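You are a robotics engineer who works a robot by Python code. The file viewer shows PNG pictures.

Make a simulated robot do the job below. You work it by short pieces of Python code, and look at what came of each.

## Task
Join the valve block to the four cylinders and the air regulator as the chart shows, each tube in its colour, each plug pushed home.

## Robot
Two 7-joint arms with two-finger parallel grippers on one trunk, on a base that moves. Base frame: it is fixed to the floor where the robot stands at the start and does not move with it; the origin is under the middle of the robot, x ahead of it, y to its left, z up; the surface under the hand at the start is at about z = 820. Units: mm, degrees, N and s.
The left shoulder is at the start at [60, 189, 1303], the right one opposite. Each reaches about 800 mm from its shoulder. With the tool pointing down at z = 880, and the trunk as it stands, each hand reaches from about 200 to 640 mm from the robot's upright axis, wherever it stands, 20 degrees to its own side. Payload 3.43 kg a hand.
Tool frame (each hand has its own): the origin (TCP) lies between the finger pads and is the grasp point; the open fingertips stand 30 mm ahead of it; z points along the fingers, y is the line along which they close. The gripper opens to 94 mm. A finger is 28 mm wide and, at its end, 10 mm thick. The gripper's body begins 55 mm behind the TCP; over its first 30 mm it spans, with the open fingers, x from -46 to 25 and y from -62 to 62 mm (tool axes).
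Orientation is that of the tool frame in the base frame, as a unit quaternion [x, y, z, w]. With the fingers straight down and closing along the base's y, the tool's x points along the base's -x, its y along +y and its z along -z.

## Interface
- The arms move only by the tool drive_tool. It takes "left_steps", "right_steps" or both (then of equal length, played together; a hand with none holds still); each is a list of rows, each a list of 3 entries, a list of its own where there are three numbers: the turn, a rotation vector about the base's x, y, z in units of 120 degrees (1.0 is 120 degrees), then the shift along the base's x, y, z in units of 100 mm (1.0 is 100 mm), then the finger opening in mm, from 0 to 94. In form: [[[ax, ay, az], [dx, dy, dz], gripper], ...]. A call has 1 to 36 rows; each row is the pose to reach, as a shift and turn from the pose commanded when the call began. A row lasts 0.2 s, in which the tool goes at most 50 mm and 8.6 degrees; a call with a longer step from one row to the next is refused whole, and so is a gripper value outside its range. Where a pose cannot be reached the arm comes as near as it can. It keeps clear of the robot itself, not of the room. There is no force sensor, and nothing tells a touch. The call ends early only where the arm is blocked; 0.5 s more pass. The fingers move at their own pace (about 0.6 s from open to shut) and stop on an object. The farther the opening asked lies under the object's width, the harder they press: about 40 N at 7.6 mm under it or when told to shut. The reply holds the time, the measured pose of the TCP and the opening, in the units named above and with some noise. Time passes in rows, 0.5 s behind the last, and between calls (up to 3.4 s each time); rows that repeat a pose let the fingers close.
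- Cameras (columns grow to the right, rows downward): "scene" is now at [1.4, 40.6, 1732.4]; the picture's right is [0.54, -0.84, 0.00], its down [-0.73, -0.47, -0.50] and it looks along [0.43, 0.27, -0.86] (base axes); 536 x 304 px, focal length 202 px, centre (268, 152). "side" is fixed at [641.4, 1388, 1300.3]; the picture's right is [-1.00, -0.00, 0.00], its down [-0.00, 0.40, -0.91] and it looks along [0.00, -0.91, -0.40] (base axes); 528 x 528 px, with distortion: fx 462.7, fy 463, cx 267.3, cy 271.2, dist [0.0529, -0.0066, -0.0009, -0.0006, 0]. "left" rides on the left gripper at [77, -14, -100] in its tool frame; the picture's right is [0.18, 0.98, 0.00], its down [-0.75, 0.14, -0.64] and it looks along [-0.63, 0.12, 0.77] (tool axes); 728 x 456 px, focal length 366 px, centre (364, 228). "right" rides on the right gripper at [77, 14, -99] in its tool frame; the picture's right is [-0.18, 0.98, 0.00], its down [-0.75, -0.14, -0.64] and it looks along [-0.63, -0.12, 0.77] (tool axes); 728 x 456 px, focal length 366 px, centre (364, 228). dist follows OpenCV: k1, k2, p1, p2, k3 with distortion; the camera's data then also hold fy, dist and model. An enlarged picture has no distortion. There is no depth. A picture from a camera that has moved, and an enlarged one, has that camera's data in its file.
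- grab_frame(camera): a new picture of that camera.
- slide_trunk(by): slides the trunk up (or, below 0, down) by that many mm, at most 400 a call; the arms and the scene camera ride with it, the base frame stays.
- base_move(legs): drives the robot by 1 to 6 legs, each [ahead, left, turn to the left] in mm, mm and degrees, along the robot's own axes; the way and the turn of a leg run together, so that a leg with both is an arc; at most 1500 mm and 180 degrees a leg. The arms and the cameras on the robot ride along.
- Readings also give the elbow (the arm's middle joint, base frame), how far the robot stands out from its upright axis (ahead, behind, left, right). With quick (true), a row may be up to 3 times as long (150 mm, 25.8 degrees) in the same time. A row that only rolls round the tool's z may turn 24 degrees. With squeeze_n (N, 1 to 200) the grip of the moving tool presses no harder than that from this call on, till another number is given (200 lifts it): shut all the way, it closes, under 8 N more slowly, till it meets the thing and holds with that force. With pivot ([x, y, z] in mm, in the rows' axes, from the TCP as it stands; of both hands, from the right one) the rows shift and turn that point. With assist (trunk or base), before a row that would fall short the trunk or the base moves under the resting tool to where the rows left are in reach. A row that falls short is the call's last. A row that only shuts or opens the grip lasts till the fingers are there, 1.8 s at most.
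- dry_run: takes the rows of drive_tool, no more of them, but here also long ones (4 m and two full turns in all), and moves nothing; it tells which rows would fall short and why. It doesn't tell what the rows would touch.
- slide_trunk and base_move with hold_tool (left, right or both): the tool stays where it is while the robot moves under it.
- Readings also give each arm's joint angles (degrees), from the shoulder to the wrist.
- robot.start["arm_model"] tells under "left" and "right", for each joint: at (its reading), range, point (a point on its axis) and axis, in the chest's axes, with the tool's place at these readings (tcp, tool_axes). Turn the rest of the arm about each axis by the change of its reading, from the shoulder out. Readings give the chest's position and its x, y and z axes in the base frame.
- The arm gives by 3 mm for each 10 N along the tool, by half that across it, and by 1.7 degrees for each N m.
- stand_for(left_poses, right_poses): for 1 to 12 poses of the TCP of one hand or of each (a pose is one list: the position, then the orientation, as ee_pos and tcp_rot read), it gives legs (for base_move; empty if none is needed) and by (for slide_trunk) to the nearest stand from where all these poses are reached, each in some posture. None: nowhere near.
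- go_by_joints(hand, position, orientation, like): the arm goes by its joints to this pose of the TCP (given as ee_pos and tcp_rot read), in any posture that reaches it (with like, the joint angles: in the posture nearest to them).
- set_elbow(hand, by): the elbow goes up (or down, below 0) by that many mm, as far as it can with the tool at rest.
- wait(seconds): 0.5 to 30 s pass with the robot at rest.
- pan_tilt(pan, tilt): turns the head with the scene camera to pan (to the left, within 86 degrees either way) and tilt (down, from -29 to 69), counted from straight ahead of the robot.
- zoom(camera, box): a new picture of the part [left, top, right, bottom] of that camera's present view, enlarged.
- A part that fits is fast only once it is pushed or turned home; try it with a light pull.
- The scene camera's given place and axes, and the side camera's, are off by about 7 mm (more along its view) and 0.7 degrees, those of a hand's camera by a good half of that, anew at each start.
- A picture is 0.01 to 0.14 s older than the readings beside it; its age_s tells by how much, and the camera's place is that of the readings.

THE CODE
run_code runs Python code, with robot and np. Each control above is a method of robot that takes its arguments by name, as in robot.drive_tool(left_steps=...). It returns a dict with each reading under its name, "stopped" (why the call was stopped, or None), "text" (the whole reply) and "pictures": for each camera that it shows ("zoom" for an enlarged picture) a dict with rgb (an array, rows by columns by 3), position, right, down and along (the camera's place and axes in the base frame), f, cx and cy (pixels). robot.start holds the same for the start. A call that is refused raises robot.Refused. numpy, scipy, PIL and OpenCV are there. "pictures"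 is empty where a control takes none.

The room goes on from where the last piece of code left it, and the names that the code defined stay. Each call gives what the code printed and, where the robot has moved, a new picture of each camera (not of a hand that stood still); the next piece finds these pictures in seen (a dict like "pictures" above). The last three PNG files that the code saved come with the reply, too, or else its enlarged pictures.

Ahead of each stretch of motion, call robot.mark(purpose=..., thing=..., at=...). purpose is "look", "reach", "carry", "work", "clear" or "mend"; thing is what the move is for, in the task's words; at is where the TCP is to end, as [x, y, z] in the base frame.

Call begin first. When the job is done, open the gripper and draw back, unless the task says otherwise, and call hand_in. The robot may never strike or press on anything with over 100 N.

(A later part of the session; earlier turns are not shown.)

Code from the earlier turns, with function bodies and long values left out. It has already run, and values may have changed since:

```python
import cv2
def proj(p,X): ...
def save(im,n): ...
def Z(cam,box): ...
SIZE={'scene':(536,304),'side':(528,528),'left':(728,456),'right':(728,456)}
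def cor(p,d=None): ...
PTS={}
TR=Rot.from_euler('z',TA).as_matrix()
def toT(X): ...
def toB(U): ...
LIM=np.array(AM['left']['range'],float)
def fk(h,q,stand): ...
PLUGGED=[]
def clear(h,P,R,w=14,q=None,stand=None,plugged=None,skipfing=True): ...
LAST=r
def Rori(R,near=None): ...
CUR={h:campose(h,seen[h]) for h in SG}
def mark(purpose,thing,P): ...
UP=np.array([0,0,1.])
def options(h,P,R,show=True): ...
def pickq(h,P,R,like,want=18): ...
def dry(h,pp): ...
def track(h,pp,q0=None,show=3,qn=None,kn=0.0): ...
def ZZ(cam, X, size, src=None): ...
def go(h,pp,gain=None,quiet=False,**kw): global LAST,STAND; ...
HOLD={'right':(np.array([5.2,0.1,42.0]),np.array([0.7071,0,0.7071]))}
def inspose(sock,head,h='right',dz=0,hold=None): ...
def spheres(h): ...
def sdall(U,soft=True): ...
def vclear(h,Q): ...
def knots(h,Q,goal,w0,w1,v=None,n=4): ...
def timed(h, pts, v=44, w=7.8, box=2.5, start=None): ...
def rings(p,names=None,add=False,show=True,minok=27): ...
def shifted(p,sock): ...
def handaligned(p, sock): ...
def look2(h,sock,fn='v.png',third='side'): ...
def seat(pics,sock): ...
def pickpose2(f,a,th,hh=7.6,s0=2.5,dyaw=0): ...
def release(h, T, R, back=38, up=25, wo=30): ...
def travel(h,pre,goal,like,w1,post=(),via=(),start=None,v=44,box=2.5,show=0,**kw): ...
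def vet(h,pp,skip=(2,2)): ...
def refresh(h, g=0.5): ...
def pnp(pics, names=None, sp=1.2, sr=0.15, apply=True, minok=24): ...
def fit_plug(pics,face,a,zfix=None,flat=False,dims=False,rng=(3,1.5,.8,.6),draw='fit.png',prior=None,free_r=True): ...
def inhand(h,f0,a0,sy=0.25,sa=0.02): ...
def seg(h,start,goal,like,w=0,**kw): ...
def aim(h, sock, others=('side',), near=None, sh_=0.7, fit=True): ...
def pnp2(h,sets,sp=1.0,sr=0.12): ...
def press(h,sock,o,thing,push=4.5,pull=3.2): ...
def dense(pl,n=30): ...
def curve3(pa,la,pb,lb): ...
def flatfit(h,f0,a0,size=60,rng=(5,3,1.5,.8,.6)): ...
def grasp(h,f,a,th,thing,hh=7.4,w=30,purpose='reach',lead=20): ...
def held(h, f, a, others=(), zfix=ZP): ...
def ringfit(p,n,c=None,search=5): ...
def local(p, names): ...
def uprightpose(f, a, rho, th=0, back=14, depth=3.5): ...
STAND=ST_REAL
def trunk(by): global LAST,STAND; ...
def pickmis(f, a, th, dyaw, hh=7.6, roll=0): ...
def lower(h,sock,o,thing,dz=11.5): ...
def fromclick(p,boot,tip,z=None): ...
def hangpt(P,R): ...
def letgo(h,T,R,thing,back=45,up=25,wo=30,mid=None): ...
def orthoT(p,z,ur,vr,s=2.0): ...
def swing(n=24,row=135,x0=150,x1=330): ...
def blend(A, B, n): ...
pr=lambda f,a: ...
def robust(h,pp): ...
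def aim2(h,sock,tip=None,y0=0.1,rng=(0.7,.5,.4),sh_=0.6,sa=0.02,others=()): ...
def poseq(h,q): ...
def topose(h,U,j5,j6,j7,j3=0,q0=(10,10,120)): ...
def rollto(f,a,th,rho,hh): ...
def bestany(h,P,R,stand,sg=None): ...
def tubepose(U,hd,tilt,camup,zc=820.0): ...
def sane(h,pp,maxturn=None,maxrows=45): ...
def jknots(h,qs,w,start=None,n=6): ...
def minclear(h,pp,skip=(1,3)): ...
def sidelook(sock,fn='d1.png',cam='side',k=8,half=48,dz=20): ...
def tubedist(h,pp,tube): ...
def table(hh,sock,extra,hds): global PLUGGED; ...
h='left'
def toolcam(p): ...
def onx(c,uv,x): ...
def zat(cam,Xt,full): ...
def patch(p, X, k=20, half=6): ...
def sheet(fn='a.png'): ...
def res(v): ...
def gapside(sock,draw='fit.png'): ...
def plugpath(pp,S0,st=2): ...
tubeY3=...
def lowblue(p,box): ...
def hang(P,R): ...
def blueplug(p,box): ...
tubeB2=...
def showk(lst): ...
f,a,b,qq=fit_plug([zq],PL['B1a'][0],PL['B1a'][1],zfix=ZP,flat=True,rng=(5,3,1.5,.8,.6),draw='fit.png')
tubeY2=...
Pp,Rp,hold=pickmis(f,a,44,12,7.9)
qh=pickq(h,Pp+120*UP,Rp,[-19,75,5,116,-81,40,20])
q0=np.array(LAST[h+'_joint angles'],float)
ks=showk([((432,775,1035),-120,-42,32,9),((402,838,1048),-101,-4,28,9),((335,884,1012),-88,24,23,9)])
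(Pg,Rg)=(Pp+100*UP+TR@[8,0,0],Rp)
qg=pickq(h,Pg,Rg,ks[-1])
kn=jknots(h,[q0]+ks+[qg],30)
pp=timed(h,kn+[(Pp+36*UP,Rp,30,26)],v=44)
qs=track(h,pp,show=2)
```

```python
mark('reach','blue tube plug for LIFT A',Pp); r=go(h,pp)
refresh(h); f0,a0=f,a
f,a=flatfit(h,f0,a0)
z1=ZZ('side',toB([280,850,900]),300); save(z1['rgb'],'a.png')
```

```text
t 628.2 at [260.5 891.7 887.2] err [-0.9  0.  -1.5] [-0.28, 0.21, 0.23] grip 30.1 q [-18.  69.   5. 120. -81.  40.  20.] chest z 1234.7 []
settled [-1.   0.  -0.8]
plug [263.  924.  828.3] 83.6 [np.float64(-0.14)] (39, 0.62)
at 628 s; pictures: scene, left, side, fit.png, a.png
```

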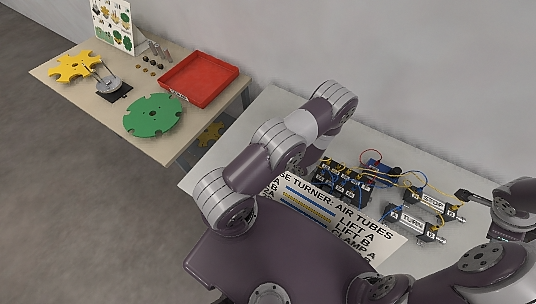

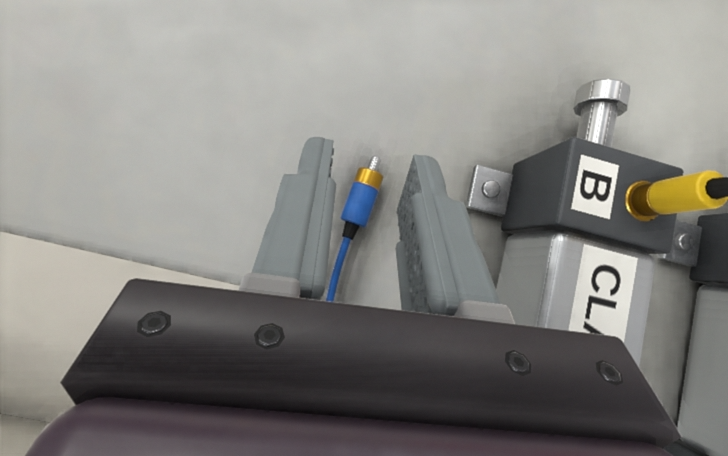

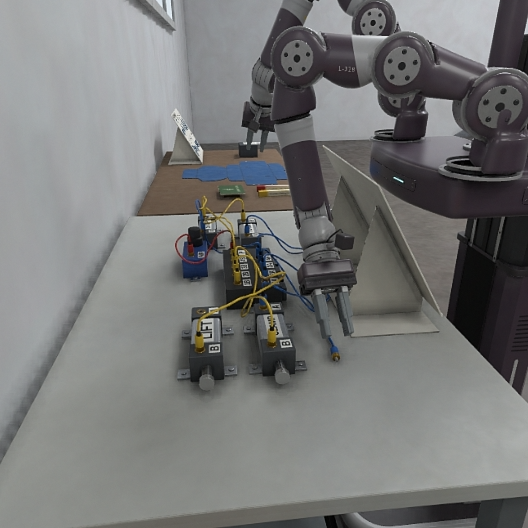

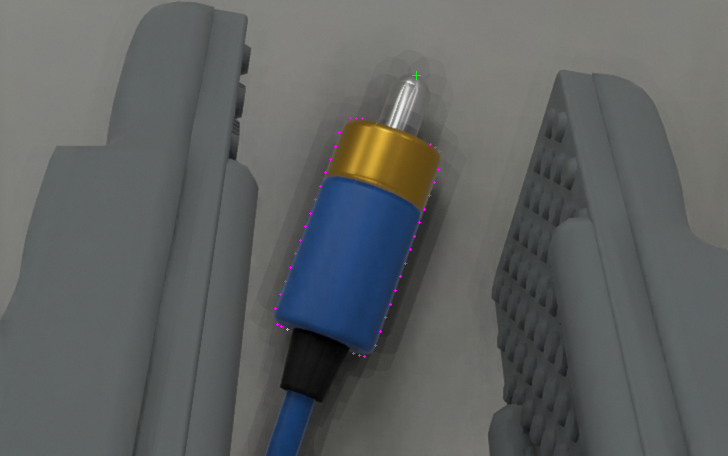

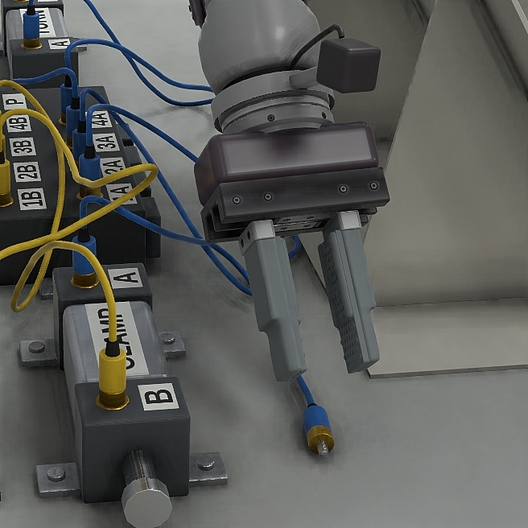

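```python
Pp,Rp,hold=pickmis(f,a,44,12,7.9); print(toT(Pp))
pp=timed(h,[(Pp+20*UP,Rp,30),(Pp,Rp,30)],v=18,box=1.5)+[(Pp,Rp,0)]
if 'every row' in dry(h,pp)['text']:
    mark('reach','blue tube plug for LIFT A',Pp); r=go(h,pp,gain=0.4); HOLD[h]=hold
    refresh(h); P,R=CUR[h]; print('C0 z',(P+R@[-14.5,0,30])[2].round(1))
    a1=R@hold[1]; a1[2]=0; a1/=np.linalg.norm(a1)
    held(h,P+R@hold[0],a1)
```

```text
[261.8 890.4 852. ]
DRY: every row is in reach
t 629.9 at [261.9 889.6 851.8] err [ 0.4 -2.  -0.7] [0.19, 0.02, -0.08] grip 12.6 q [-19.  75.   6. 114. -81.  40.  21.] chest z 1234.8 []
settled [ 0.5 -0.8  0.1]
C0 z 820.1
in tool [9.22, -0.34, 42.71] [0.718, -0.006, 0.696] planned [7.79, 0.0, 40.55] [np.float64(-0.03)] (15, 0.13)
at 630 s; pictures: scene, left, side, fit.png
```

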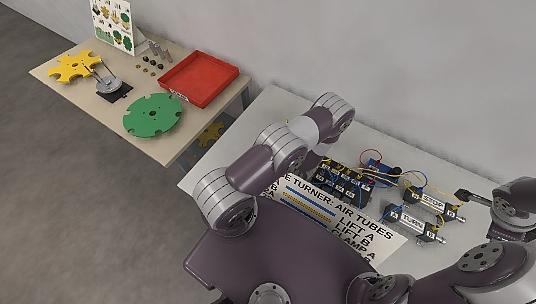

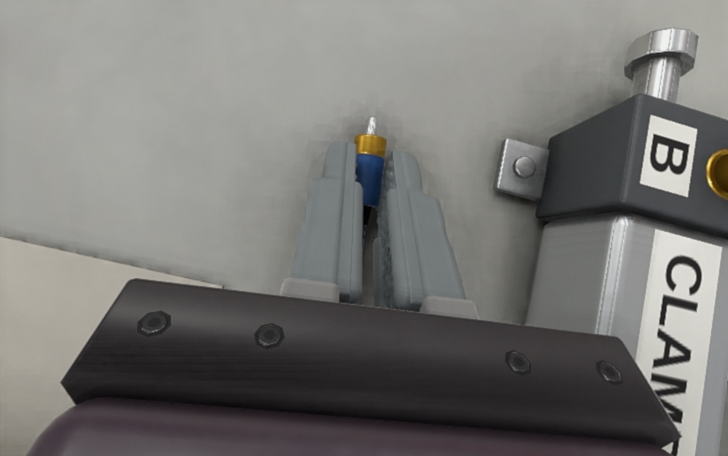

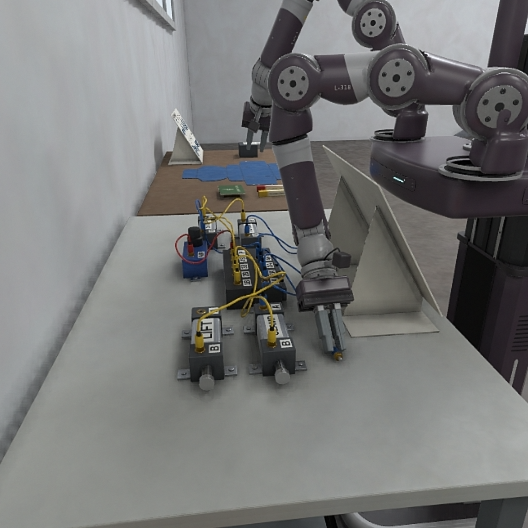

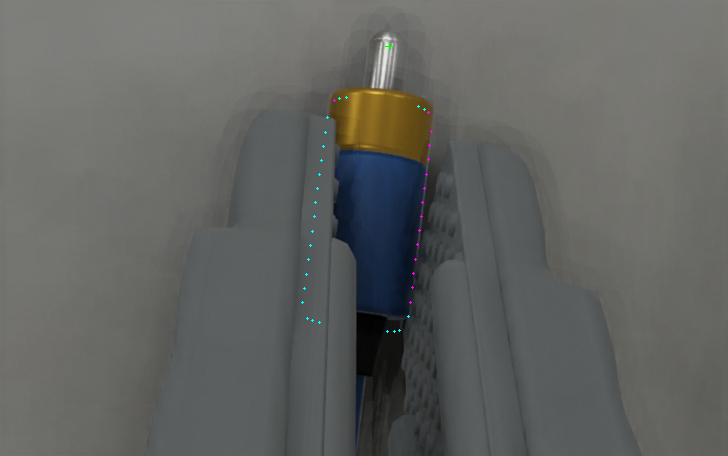

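```python
ft,at=HOLD[h]; HOLD[h]=(ft+1.3*at,at)
held(h,P+R@HOLD[h][0],a1)
Pi,Ri=inspose('LIFTA',-105,h,dz=22); print(toT(Pi),Rori(Ri)); options(h,Pi,Ri); P0_,R0_=inspose('LIFTA',-105,h,dz=0); print(clear(h,P0_,R0_,24),tubedist(h,[(P0_,R0_,24)],tubeY2))
for hd in (-110,-108,-105):
    P0_,R0_=inspose('LIFTA',hd,h,dz=-6); print(hd,tubedist(h,[(P0_,R0_,24)],tubeY2)); options(h,P0_,R0_)
```

```text
in tool [10.22, -0.29, 43.67] [0.718, -0.007, 0.696] planned [10.15, -0.34, 43.61] [np.float64(-0.11)] (24, 0.57)
[504.  826.3 930.5] [-11.9 -44.3  75. ]
   (-1, -1, 1) [  13.   87.   -2.   45. -140.  -79.   43.] psi 130 m 24 (30, 'lift')
{'fing': (8, 'lift'), 'body': (38, 'pLIFTB'), 'cam': (16, 'pLIFTB'), 'wrist': (50, 'pLIFTB')} [(13, 'body')]
-110 [(13, 'body')]
   (-1, -1, 1) [  13.  104.   -7.   21. -143.  -91.   48.] psi 118 m 19 (2, 'lift')
-108 [(11, 'body')]
   (-1, -1, 1) [  13.   98.   -4.   30. -142.  -85.   45.] psi 124 m 22 (2, 'lift')
-105 [(8, 'body')]
   (-1, -1, 1) [  13.   92.    2.   34. -140.  -81.   44.] psi 128 m 24 (2, 'lift')
at 630 s; pictures: fit.png
```

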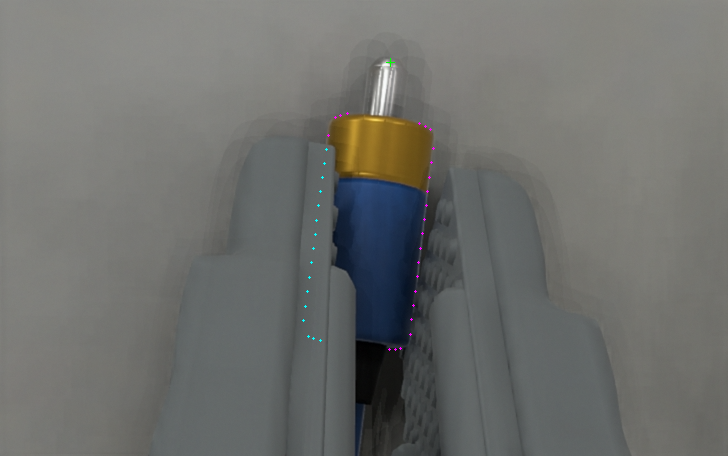

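```python
zref=Z('left',[300,90,440,220]); 
HD=-106
Pi,Ri=inspose('LIFTA',HD,h,dz=22)
q0=np.array(LAST[h+'_joint angles'],float); P,R=CUR[h]
S1=(P+95*UP+TR@[10,-4,0],R); q1=pickq(h,S1[0],S1[1],q0); print(q1.round())
ks=showk([((335,880,1040),-86,26,21,9),((415,858,1105),-101,-4,26,9),((480,838,1105),-122,-40,33,9)])
Pg=Pi+125*UP; qg=pickq(h,Pg,Ri,ks[-1]); print(toT(Pg),qg.round())
kn=jknots(h,[q1]+ks+[qg],0,start=S1); kn[-1]=(Pg,Ri,0)
pp=timed(h,[(P+30*UP,R,0,26),S1+(0,)]+kn,v=44)
print(vet(h,pp),robust(h,pp),sane(h,pp)); minclear(h,pp)
qs=track(h,pp,show=2); plugpath(pp,PTS['1A']+36*UP)
for t in (tubeY2,tubeB2,tubeY3): print(min(tubedist(h,pp,t)))
```

```text
[-19.  61.  -3. 129. -72.  42.  10.]
[ 335.  880. 1040.] [ 13.  24. 109.] [ -9.  28.   9. 131. -86.  26.  21.]
     boot [ 344.  874. 1018.] a [-0.11, 0.91, -0.39] margin 16.0 clear 65.0
[ 415.  858. 1105.] [ 27.  -2. 109.] [   4.   19.    9.  124. -101.   -4.   26.]
     boot [ 428.  843. 1091.] a [0.12, 0.66, -0.74] margin 23.0 clear 135.0
[ 480.  838. 1105.] [ 20. -29.  93.] [  13.   33.    9.   99. -122.  -40.   33.]
     boot [ 485.  815. 1098.] a [0.26, 0.29, -0.92] margin 35.0 clear 154.0
[ 504.4  826.2 1055.5] [  13.   65.    7.   51. -141.  -85.   47.]
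rows 22 end q [  13.   72.   -8.   60. -141.  -84.   46.] margin 10.0 clear -6.0 row 2 sphere 4
DRY: every row is in reach
[([-141.0, -84.0, 46.0], 0.87, 9), ([-141.0, -85.0, 47.0], 0.9, 13), ([-141.0, -90.0, 51.0], 0.82, 22)]
turn 126 direct 92 rows 22 OK
True True True
arm room ((19, 'chart'), 0)
1 [-19.  74.   5. 115. -81.  40.  20.] psi 194 e 0.0 0.0
3 [-19.  65.   4. 122. -77.  40.  16.] psi 191 e 0.0 0.0
5 [-17.  51.   1. 131. -76.  39.  13.] psi 183 e 0.0 0.0
7 [-12.  40.  -1. 136. -83.  32.  20.] psi 174 e 0.0 0.0
9 [ -6.  32.  -3. 137. -91.  21.  25.] psi 166 e 0.0 0.0
11 [   1.   26.   -3.  134. -104.    6.   32.] psi 158 e 0.0 0.0
13 [   7.   20.    9.  120. -107.  -12.   29.] psi 150 e 0.0 0.0
15 [  12.   31.    4.  110. -116.  -30.   30.] psi 145 e 0.0 0.0
17 [  13.   42.    0.   97. -126.  -48.   35.] psi 140 e 0.0 0.0
19 [  13.   56.   -4.   81. -134.  -66.   40.] psi 133 e 0.0 0.0
21 [  13.   70.   -7.   63. -140.  -82.   45.] psi 126 e 0.0 0.0
22 [  13.   72.   -8.   60. -141.  -84.   46.] psi 124 e 0.0 0.0
0 tip [257. 937. 833.] boot [261. 891. 833.] dist 240.0 a [-0.1, 1.0, 0.0]
2 tip [261. 935. 883.] boot [266. 890. 883.] dist 226.0 a [-0.1, 1.0, -0.0]
4 tip [284. 931. 947.] boot [290. 886. 951.] dist 217.0 a [-0.12, 0.99, -0.08]
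6 tip [317. 923. 984.] boot [323. 879. 996.] dist 216.0 a [-0.13, 0.95, -0.27]
8 tip [ 359.  909. 1010.] boot [ 362.  868. 1032.] dist 222.0 a [-0.08, 0.88, -0.47]
10 tip [ 406.  888. 1039.] boot [ 405.  853. 1069.] dist 237.0 a [0.04, 0.75, -0.66]
12 tip [ 450.  863. 1061.] boot [ 442.  836. 1098.] dist 256.0 a [0.17, 0.58, -0.79]
14 tip [ 485.  841. 1060.] boot [ 473.  823. 1101.] dist 263.0 a [0.25, 0.39, -0.89]
16 tip [ 502.  815. 1051.] boot [ 490.  806. 1095.] dist 258.0 a [0.24, 0.21, -0.95]
18 tip [ 504.  800. 1035.] boot [ 497.  797. 1081.] dist 247.0 a [0.15, 0.07, -0.99]
20 tip [ 499.  802. 1012.] boot [ 498.  802. 1058.] dist 234.0 a [0.02, 0.0, -1.0]
21 tip [ 497.  803. 1008.] boot [ 497.  803. 1054.] dist 232.0 a [-0.0, 0.0, -1.0]
(16, 'body')
(12, 'body')
(64, 'fing')
at 630 s; pictures: scene, side, 1729_zoom.png
```

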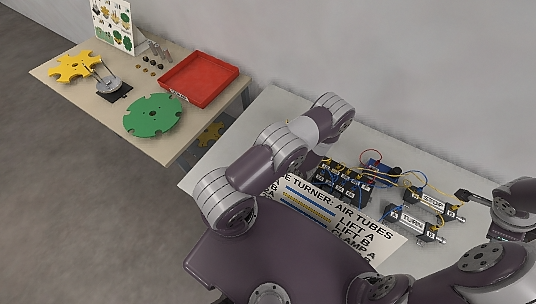

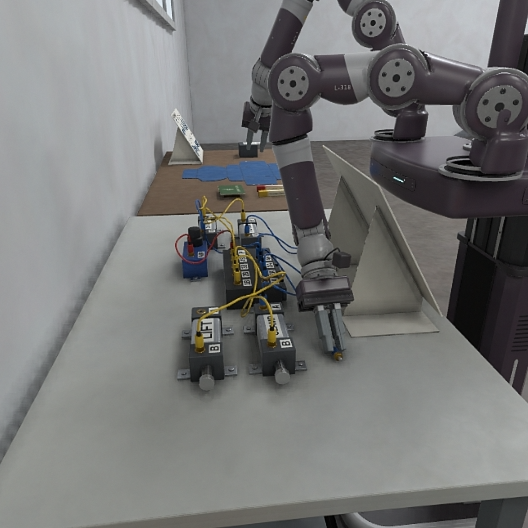

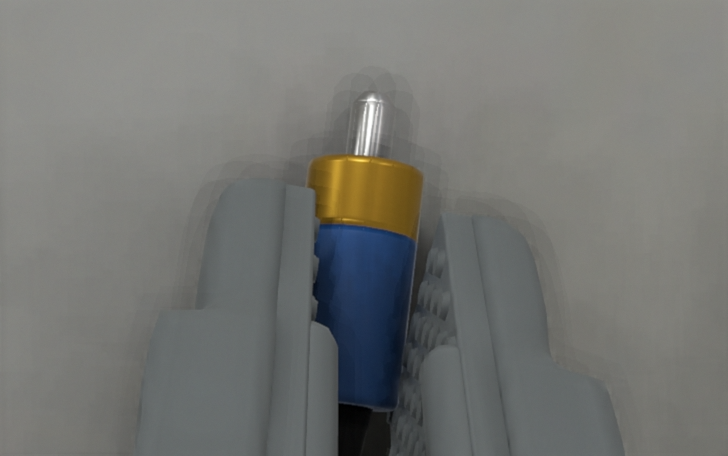

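```python
mark('carry','blue tube plug to LIFT A',Pi); r=go(h,pp)
z1=ZZ('side',toB([400,780,950]),420); z2=ZZ('scene',toB([400,780,950]),420); znow=Z('left',[300,90,440,220])
save(z1['rgb'],'a.png'); save(z2['rgb'],'b.png'); save(np.concatenate([zref['rgb'][:,200:520],znow['rgb'][:,200:520]],1),'c.png')
```

```text
t 634.7 at [ 504.5  827.4 1054.6] err [ 0.2  2.2 -1.5] [0.12, -0.14, 0.03] grip 12.5 q [  14.   70.   -6.   60. -141.  -84.   46.] chest z 1232.2 []
at 636 s; pictures: scene, left, side, a.png, b.png, c.png
```

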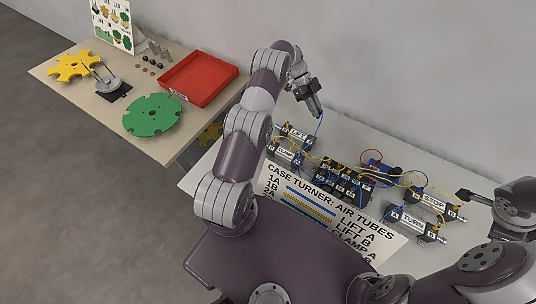

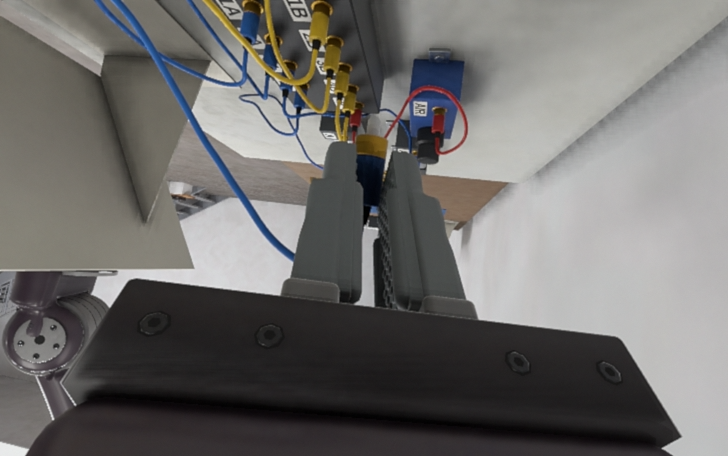

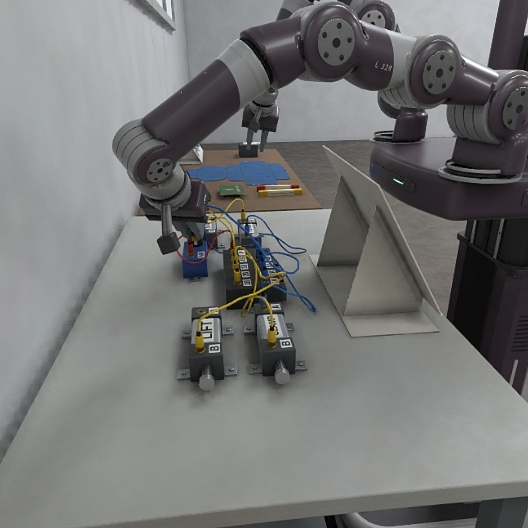

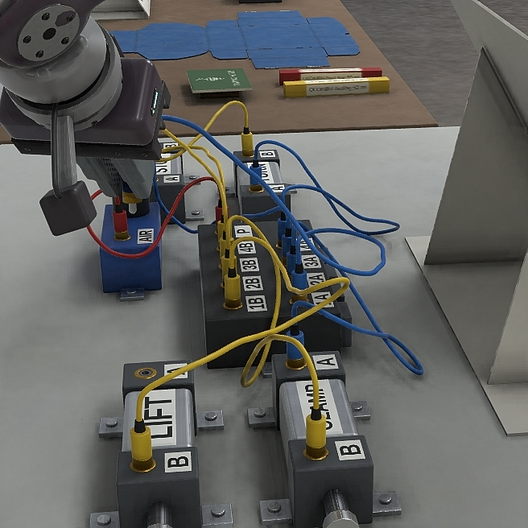

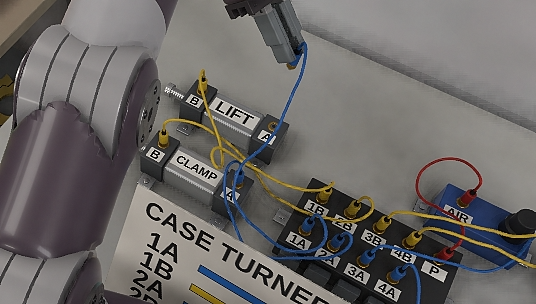

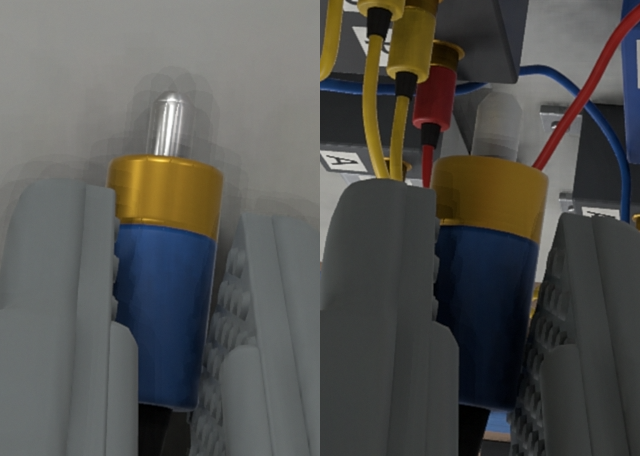

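```python
pp=timed(h,[(Pi+28*UP,Ri,0),(Pi,Ri,0,16)],v=34,box=2)
print(tubedist(h,pp,tubeY2))
if vet(h,pp):
    mark('carry','blue tube plug to LIFT A',Pi); r=go(h,pp)
    refresh(h); o,ax,o0=aim(h,'LIFTA',others=())
    z1=ZZ('side',toB([490,870,920]),220); z2=ZZ('scene',PTS['LIFTA']+30*UP,120)
    save(z1['rgb'],'a.png'); save(z2['rgb'],'b.png')
```

```text
[(116, 'fing'), (102, 'fing'), (75, 'cam'), (53, 'body'), (35, 'body'), (26, 'body'), (23, 'body')]
rows 7 end q [  13.   89.   -6.   46. -141.  -80.   43.] margin 20.0 clear 11.0 row 4 sphere 9
DRY: every row is in reach
t 638.0 at [504.5 825.9 930.9] err [ 0.2 -0.5  0.8] [-0.02, 0.22, 0.03] grip 12.5 q [  13.   88.   -5.   46. -141.  -80.   43.] chest z 1232.2 []
settled [-0.6 -0.1  0.7]
pnp ['LIFTA'] shift [-0.37, -0.39, 0.97] turn [-0.01, 0.01, -0.0] res 0.1 scales [np.float64(0.997)]
pnp [('LIFTA', 0.997)] shift [-0.38, -0.39, 0.99] turn [-0.01, 0.01, -0.0] res 0.1
prior [-0.35, -0.69, 23.47] axis [-0.002, -0.0, -1.0]
fit   [0.04, -0.79, 23.54] axis [0.007, 0.013, -1.0] [np.float64(-0.07)] (17, 0.19) in tool [10.17, 0.11, 43.62] [0.729, 0.005, 0.685]
at 638 s; pictures: scene, left, side, fit.png, a.png, b.png
```

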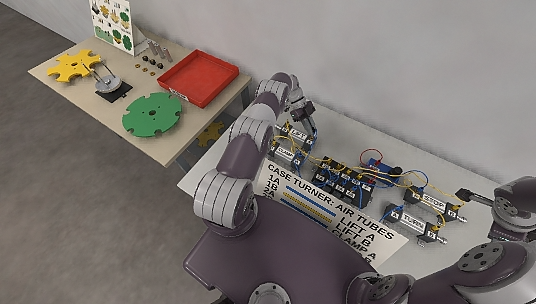

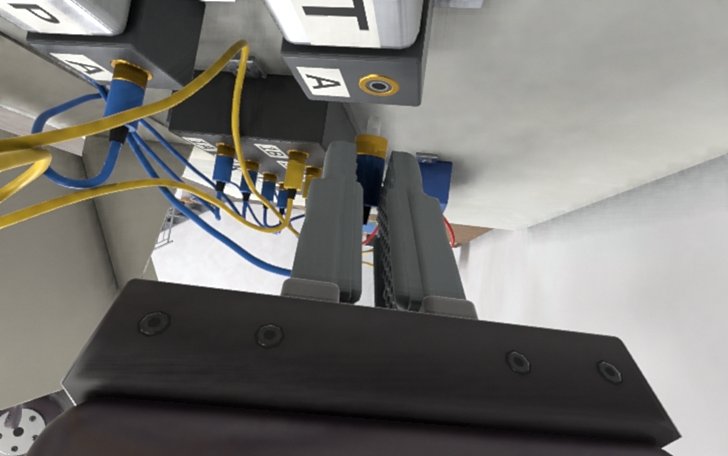

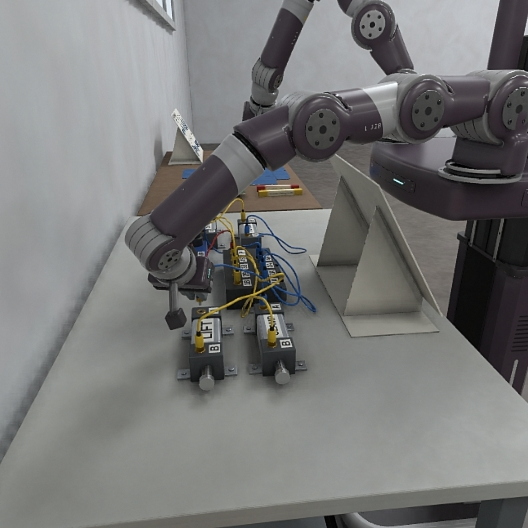

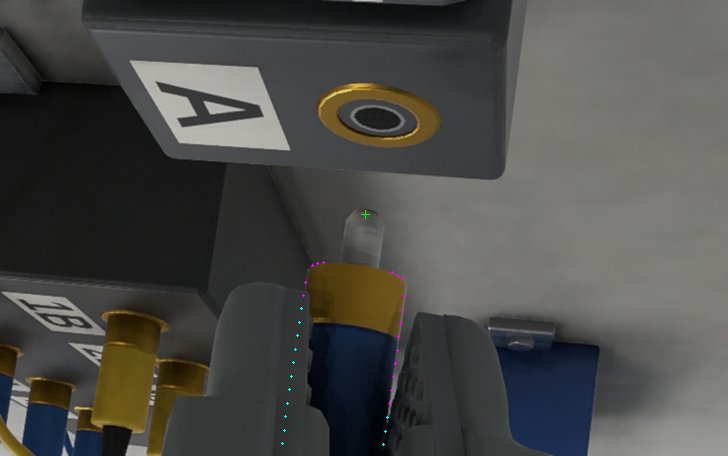

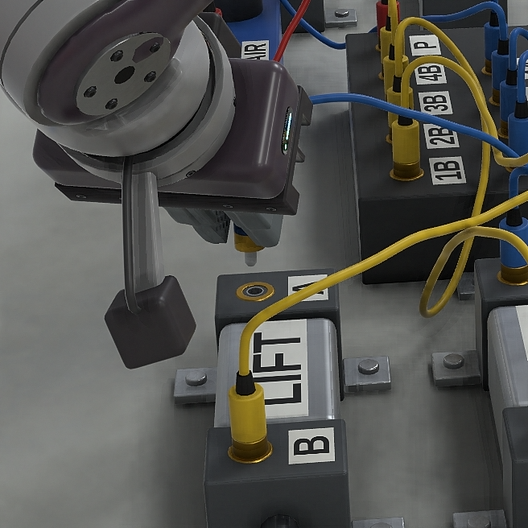

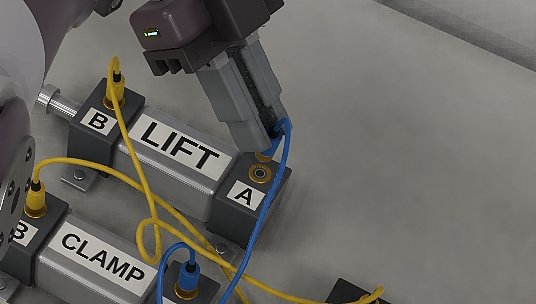

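```python
sidelook('LIFTA',dz=14)
```

```text
marks [[410.0, 698.0], [391.0, 432.0], [375.0, 208.0], [352.0, -109.0], [329.0, -430.0]] per mm u [-25.3   1.5] v [-0.3 12.1]
at 638 s; pictures: d1.png
```

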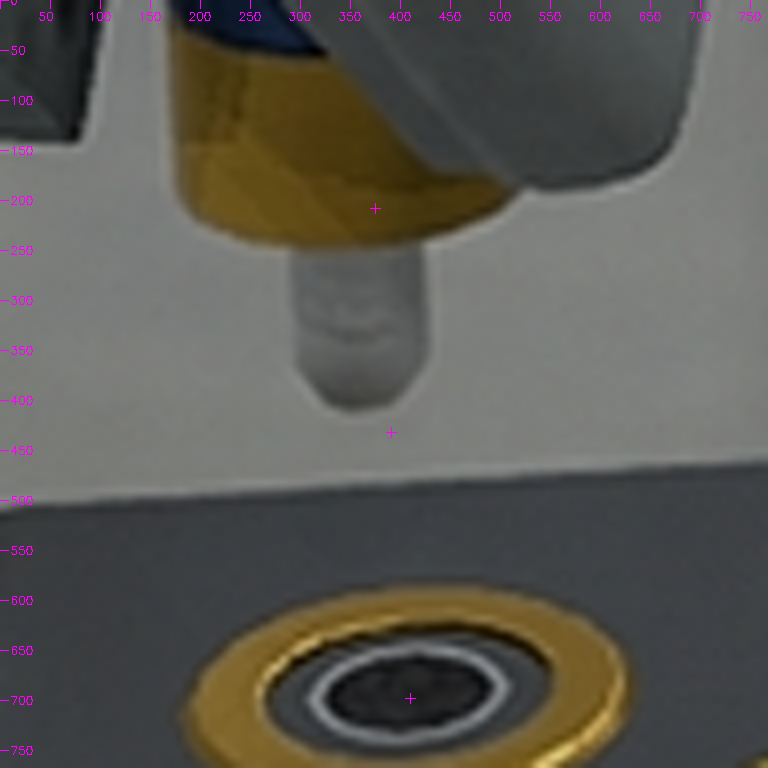

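```python
o2,ax2,o0=aim(h,'LIFTA',others=('side',))
sidelook('LIFTA',dz=14,fn='d1.png')
```

```text
pnp ['LIFTA'] shift [-0.03, 0.01, -0.01] turn [0.0, 0.0, -0.0] res 0.0 scales [np.float64(0.99)]
pnp [('LIFTA', 0.99)] shift [-0.03, 0.01, -0.01] turn [0.0, 0.0, -0.0] res 0.0
prior [-0.37, -0.67, 23.46] axis [-0.002, -0.0, -1.0]
side ring off [0.01, 0.11] scale 0.992 36 0.29
fit   [0.14, -0.06, 23.77] axis [0.005, 0.008, -1.0] [np.float64(-0.11), np.float64(0.15)] (28, 0.53) in tool [10.49, 0.04, 42.93] [0.725, 0.005, 0.688]
marks [[410.0, 698.0], [391.0, 432.0], [375.0, 208.0], [352.0, -109.0], [329.0, -430.0]] per mm u [-25.3   1.5] v [-0.3 12.1]
at 638 s; pictures: fit.png, d1.png
```

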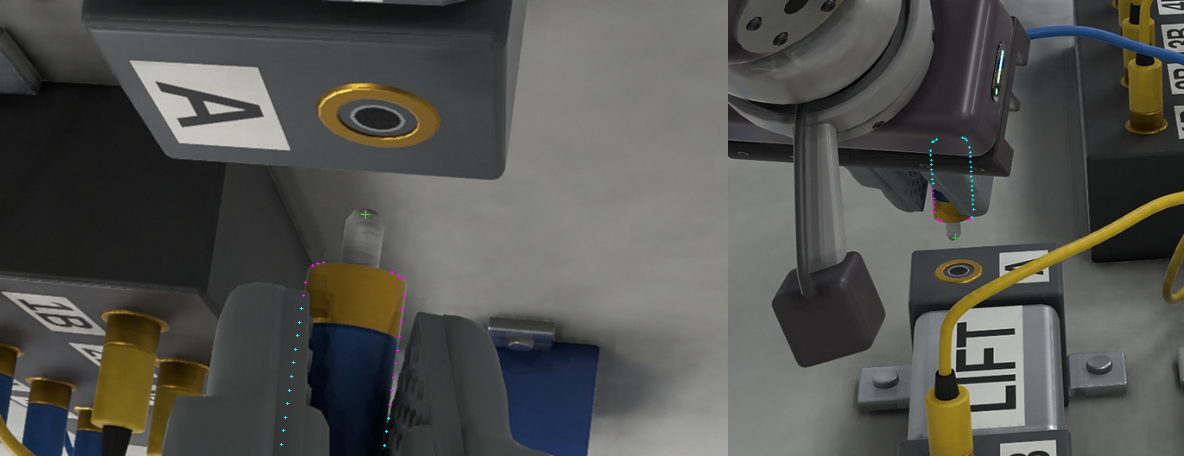

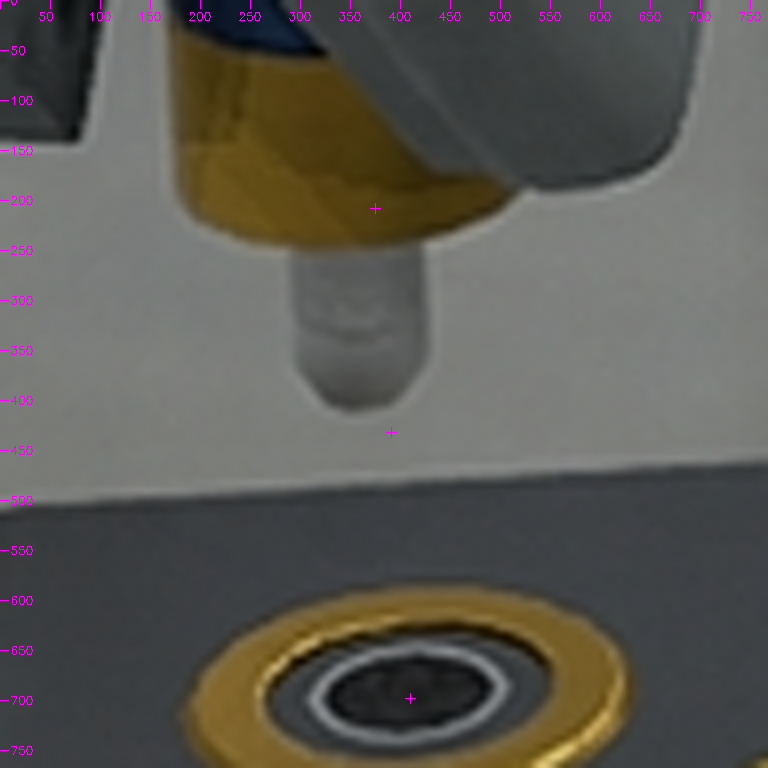

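```python
o=TR@np.array([0.45,0.3,23.9])
T,Rr,ok=press(h,'LIFTA',o,'blue tube plug',push=6,pull=2.3)
look2(h,'LIFTA'); z1=ZZ('side',toB([490,870,920]),220); save(z1['rgb'],'a.png')
```

```text
t 639.7 at [503.7 825.3 902. ] err [0.7 0.5 4.8] [-1.04, -0.02, 0.1] grip 12.5 q [  14.   95.   -6.   39. -140.  -82.   44.] chest z 1231.4 []
pressed: hand is [ 0.7  0.5 -1.2] from the seat
t 640.3 at [503.7 825.3 910.3] err [ 0.5 -0.5 -2.9] [-0.34, 0.08, 0.12] grip 12.5 q [  13.   93.   -5.   42. -140.  -81.   43.] chest z 1230.9 []
at 640 s; pictures: scene, left, side, v.png, a.png
```

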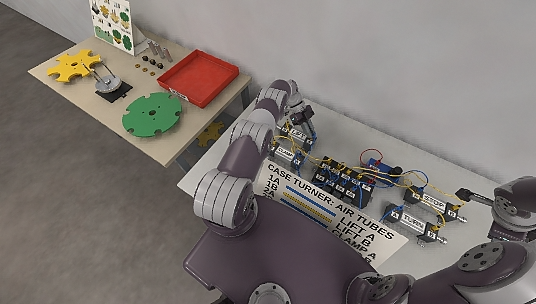

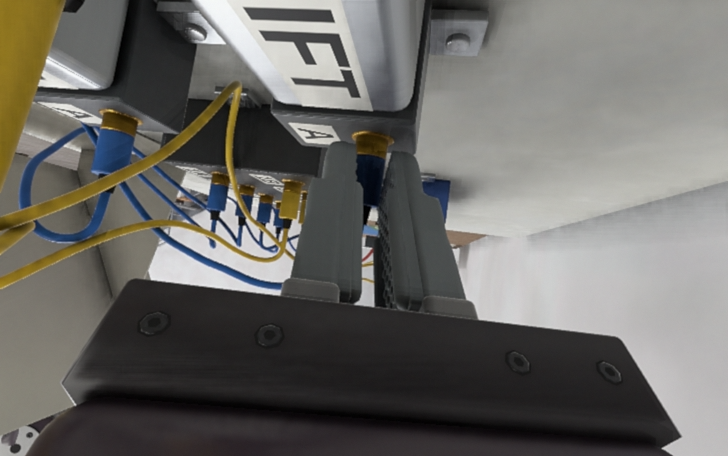

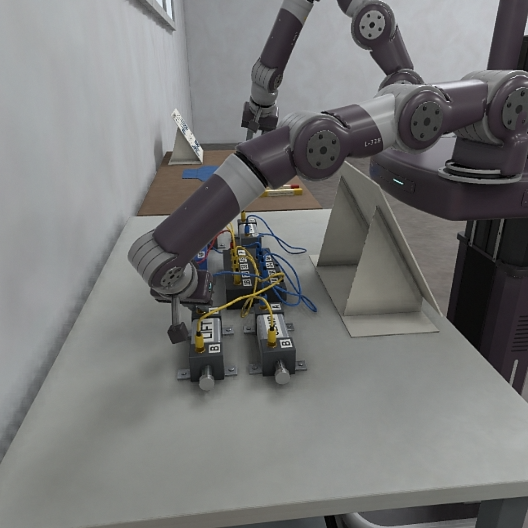

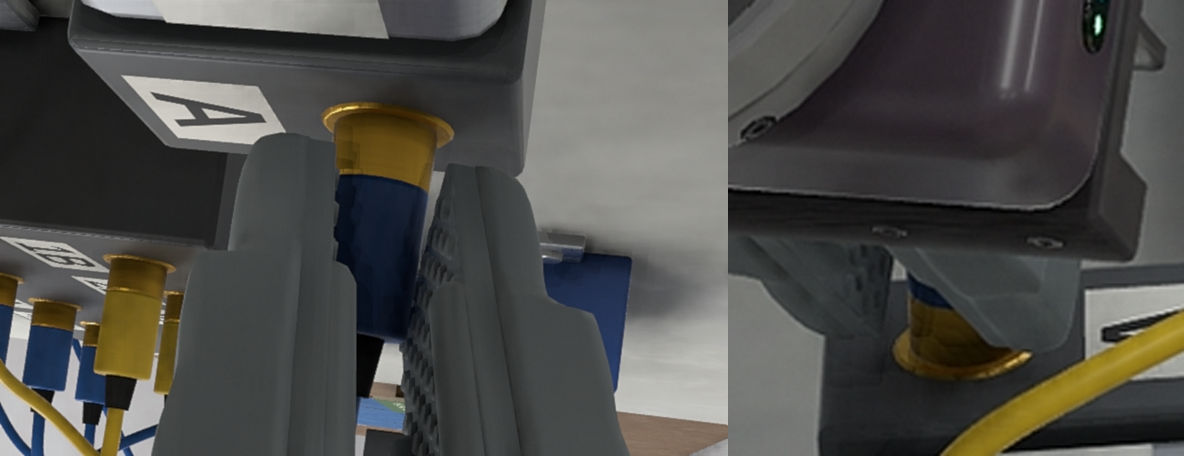

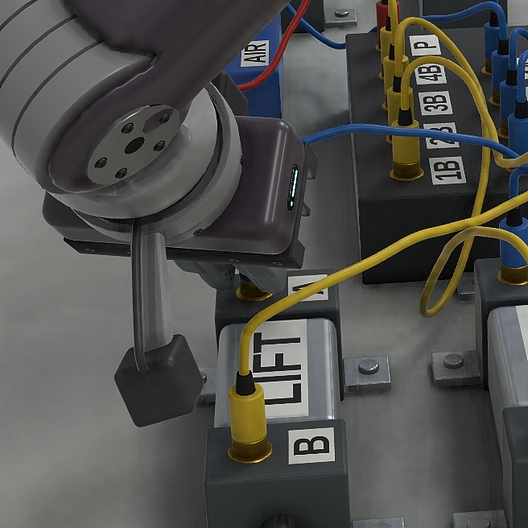

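```python
PLUGGED.append('LIFTA')
rows,Bk=release(h,T-0.7*UP,Rr,back=36,up=28,wo=24)
Pend=Bk[0]+105*UP+TR@[-12,6,0]
pp=rows+timed(h,[Bk+(26,),(Pend,Rr,34,38)],box=2,start=rows[-1])
print(tubedist(h,pp,tubeY2),[clear(h,x[0],x[1],24)['cam'] for x in pp]); print(toT(Pend))
if vet(h,pp):
    mark('clear','blue tube plug in LIFT A',Pend); r=go(h,pp,gain=0.3)
    z1=ZZ('side',toB([400,780,900]),380); z2=ZZ('scene',toB([420,680,900]),420); save(z1['rgb'],'a.png'); save(z2['rgb'],'b.png')
```

```text
[(13, 'body'), (13, 'body'), (14, 'body'), (21, 'body'), (43, 'body'), (62, 'fing'), (82, 'fing'), (103, 'fing'), (111, 'fing')] [(16, 'pLIFTB'), (16, 'pLIFTB'), (21, 'pLIFTB'), (39, 'pLIFTB'), (65, 'pLIFTB'), (95, 'pLIFTB'), (129, 'pLIFTB'), (157, 'pLIFTB'), (167, 'pLIFTB')]
[ 498.8  856.1 1065.9]
rows 9 end q [  16.   70.   -6.   58. -143.  -88.   45.] margin 20.0 clear -14.0 row 2 sphere 0
DRY: every row is in reach
t 642.7 at [ 498.5  857.  1065.2] err [-1.   2.7 -2.6] [0.11, -0.27, 0.11] grip 34.6 q [  17.   69.   -4.   59. -143.  -87.   44.] chest z 1231.1 []
at 643 s; pictures: scene, left, side, a.png, b.png
```

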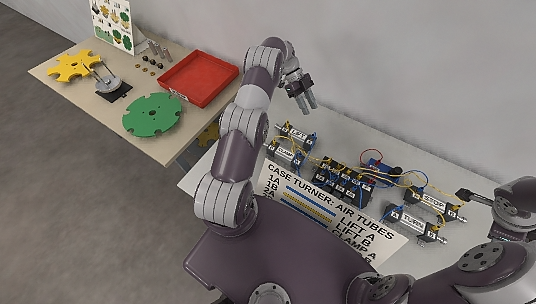

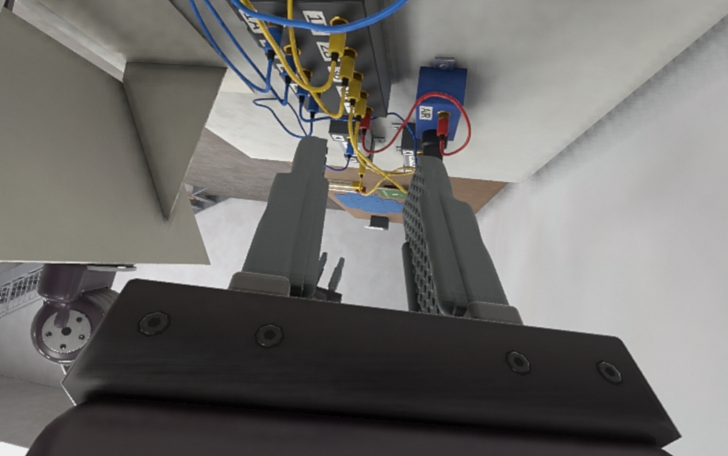

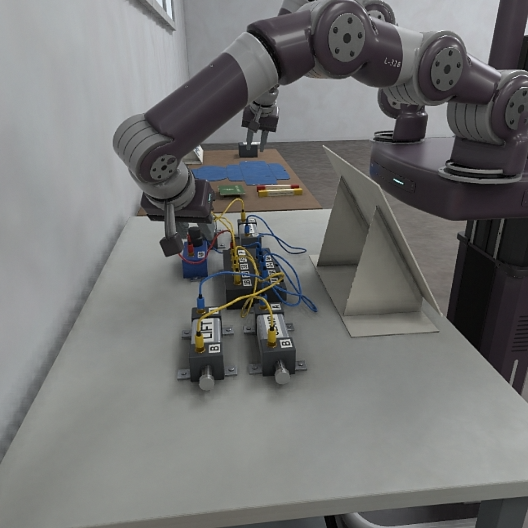

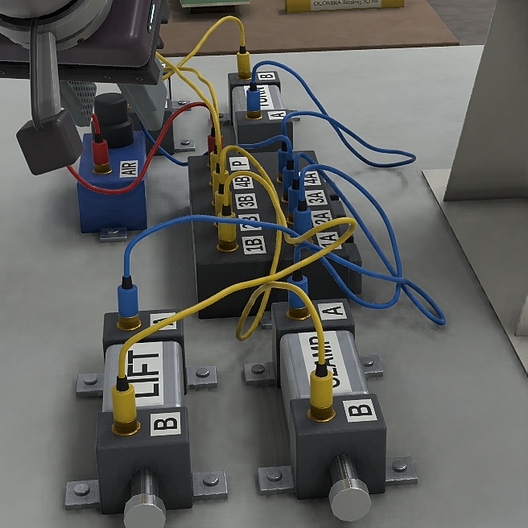

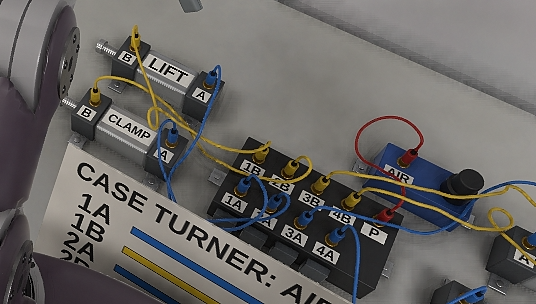

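```python
names=['1A','2A','3A','4A','1B','2B','3B','4B','P','AIR','LIFTA','LIFTB','CLAMPA','CLAMPB','STOPA','STOPB','TURNA','TURNB']
def tile(cam,n,mm=46,sz=220):
    X=PTS[n]+12*UP
    p=robot.grab_frame(camera=cam)['pictures'][cam]; p=dict(p); p['cam']=cam; c=cor(p); uv=proj(c,X); W,H=SIZE[cam]
    if not(5<uv[0]<W-5 and 5<uv[1]<H-5) or (X-c['position'])@c['along']<0: im=np.zeros((sz,sz,3),np.uint8)
    else:
        z=ZZ(cam,X,mm,src=p); c=cor(z); uv=proj(c,X); k=mm*c['f']/((X-c['position'])@c['along'])/2
        M=np.array([[sz/2/k,0,sz/2-uv[0]*sz/2/k],[0,sz/2/k,sz/2-uv[1]*sz/2/k]]); im=cv2.warpAffine(z['rgb'],M,(sz,sz),flags=cv2.INTER_CUBIC)
    im=np.ascontiguousarray(im); cv2.putText(im,n,(4,16),0,0.55,(255,0,255),2); return im
for cam,fn in (('scene','a.png'),('side','b.png'),('left','c.png')):
    t=[tile(cam,n) for n in names]; save(np.concatenate([np.concatenate(t[i:i+6],1) for i in (0,6,12)],0),fn)
```

```text
at 643 s; pictures: a.png, b.png, c.png
```

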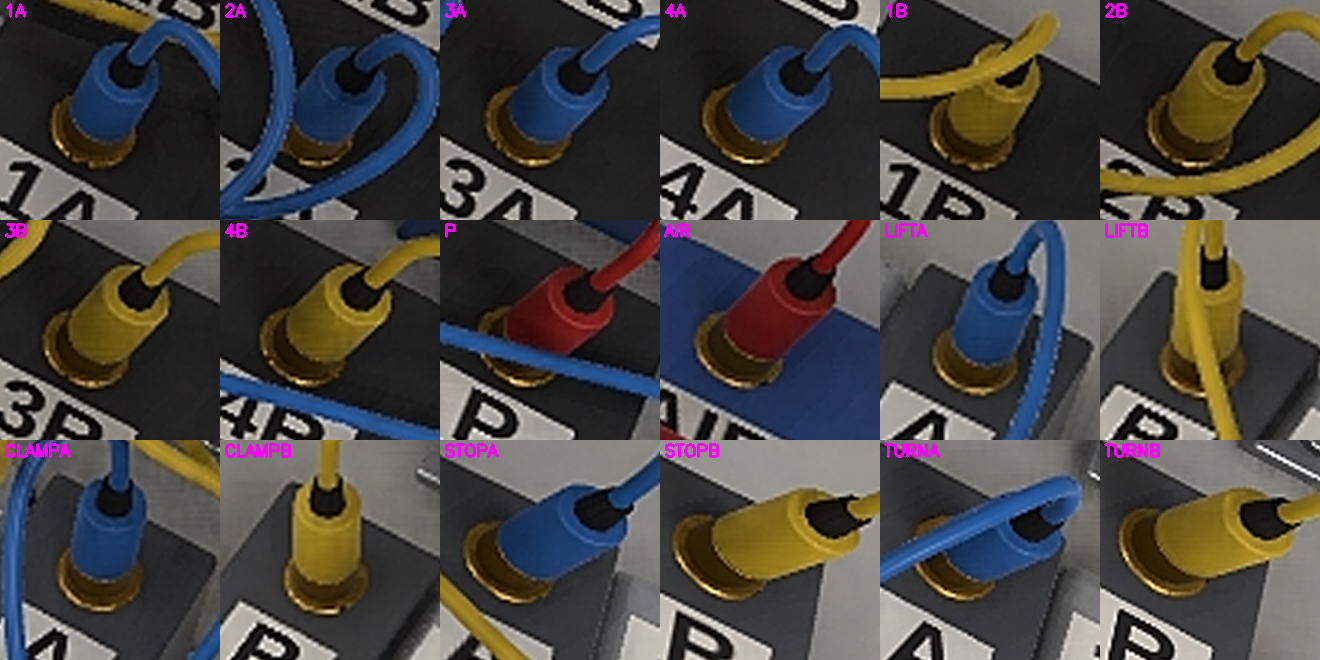

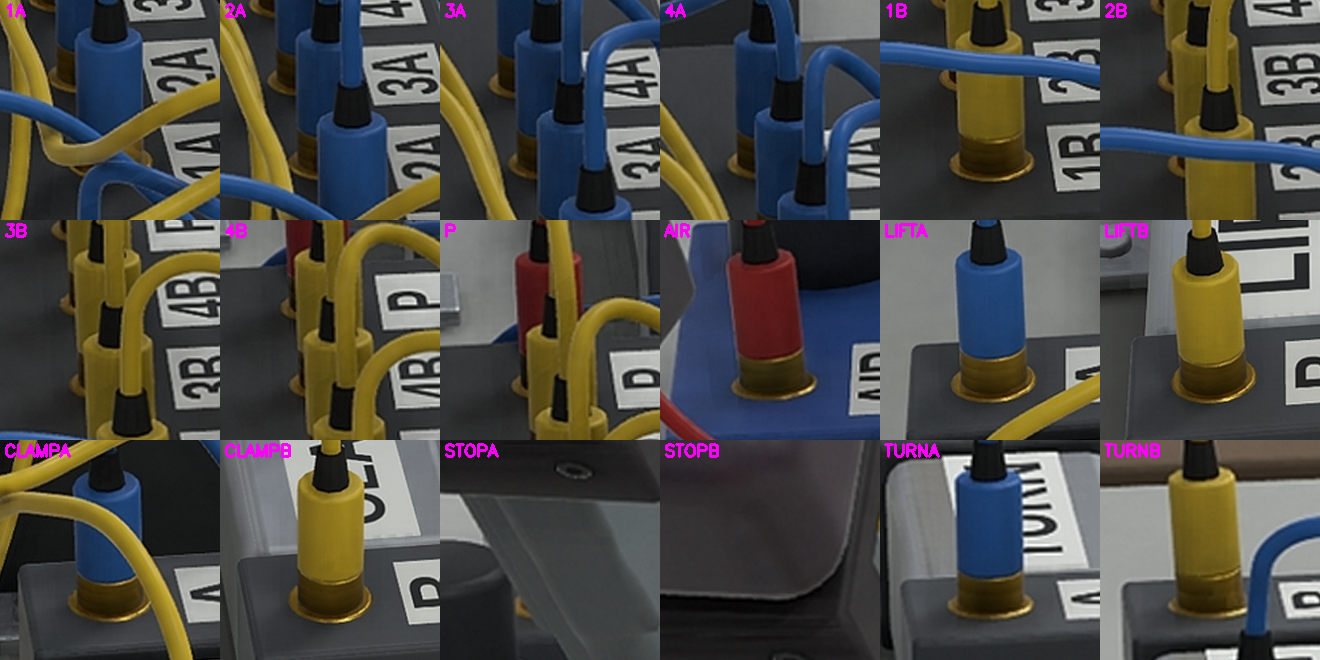

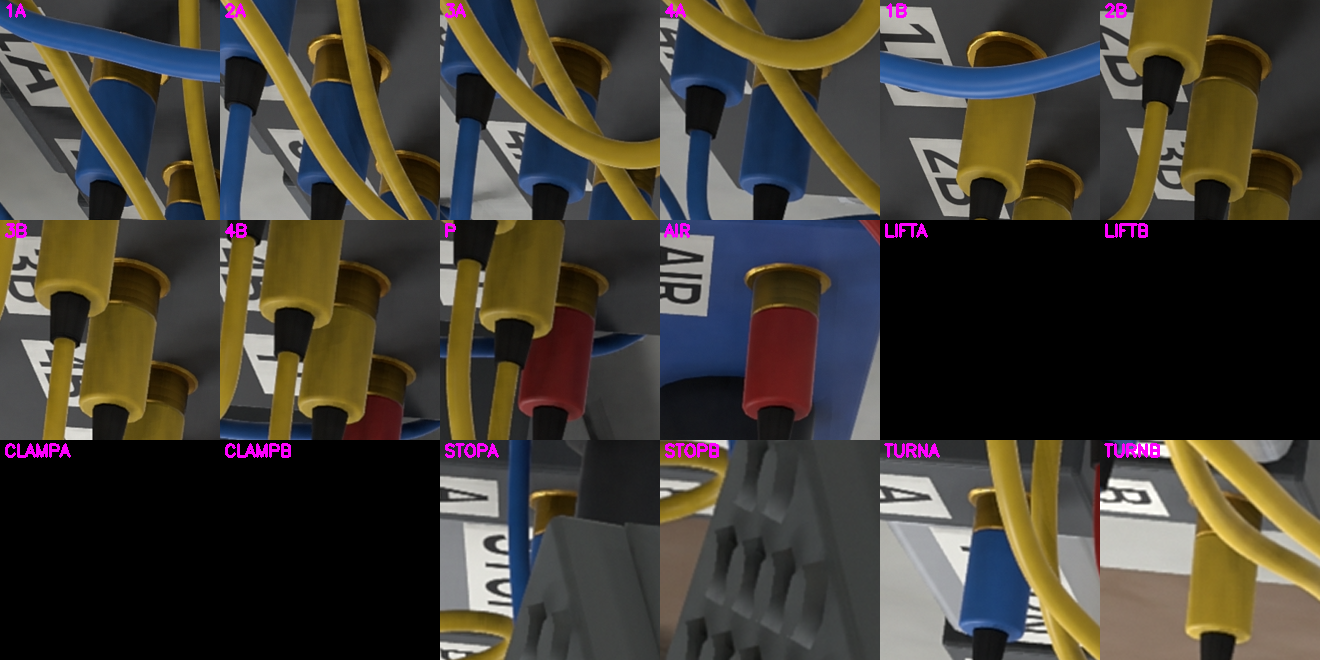

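```python
for n in ('1B','AIR','LIFTA','LIFTB','CLAMPA','CLAMPB','TURNA','TURNB'):
    print(n,end=' '); gapside(n,draw='fit.png')
def big(cam,X,mm,k=2): 
    z=ZZ(cam,X,mm); return cv2.resize(z['rgb'],None,fx=k,fy=k,interpolation=cv2.INTER_CUBIC)
save(big('scene',toB([420,480,890]),330),'a.png'); save(big('scene',toB([400,760,900]),270),'b.png'); save(big('scene',toB([120,650,980]),330),'c.png')
```

```text
1B side: face [-0.33, 0.0, -1.46] [-0.02, 0.001, -1.0] [np.float64(0.02)] (28, 0.61)
AIR side: face [0.21, 0.0, -0.02] [-0.018, 0.0, -1.0] [np.float64(-0.46)] (40, 0.92)
LIFTA side: face [-0.05, -0.0, 0.39] [0.023, -0.0, -1.0] [np.float64(-0.21)] (34, 0.08)
LIFTB side: face [0.07, 0.0, -1.02] [-0.001, 0.002, -1.0] [np.float64(-0.11)] (38, 0.55)
CLAMPA side: face [-0.73, 0.0, -1.02] [-0.057, 0.001, -0.998] [np.float64(0.29)] (30, 0.51)
CLAMPB side: face [0.01, 0.0, -0.29] [0.006, 0.001, -1.0] [np.float64(-0.14)] (36, 0.28)
TURNA side: face [0.21, 0.0, -0.67] [0.008, 0.0, -1.0] [np.float64(-0.13)] (37, 0.52)
TURNB side: face [0.43, 0.0, 0.18] [-0.032, -0.0, -0.999] [np.float64(-0.14)] (40, 0.59)
at 643 s; pictures: a.png, b.png, c.png
```

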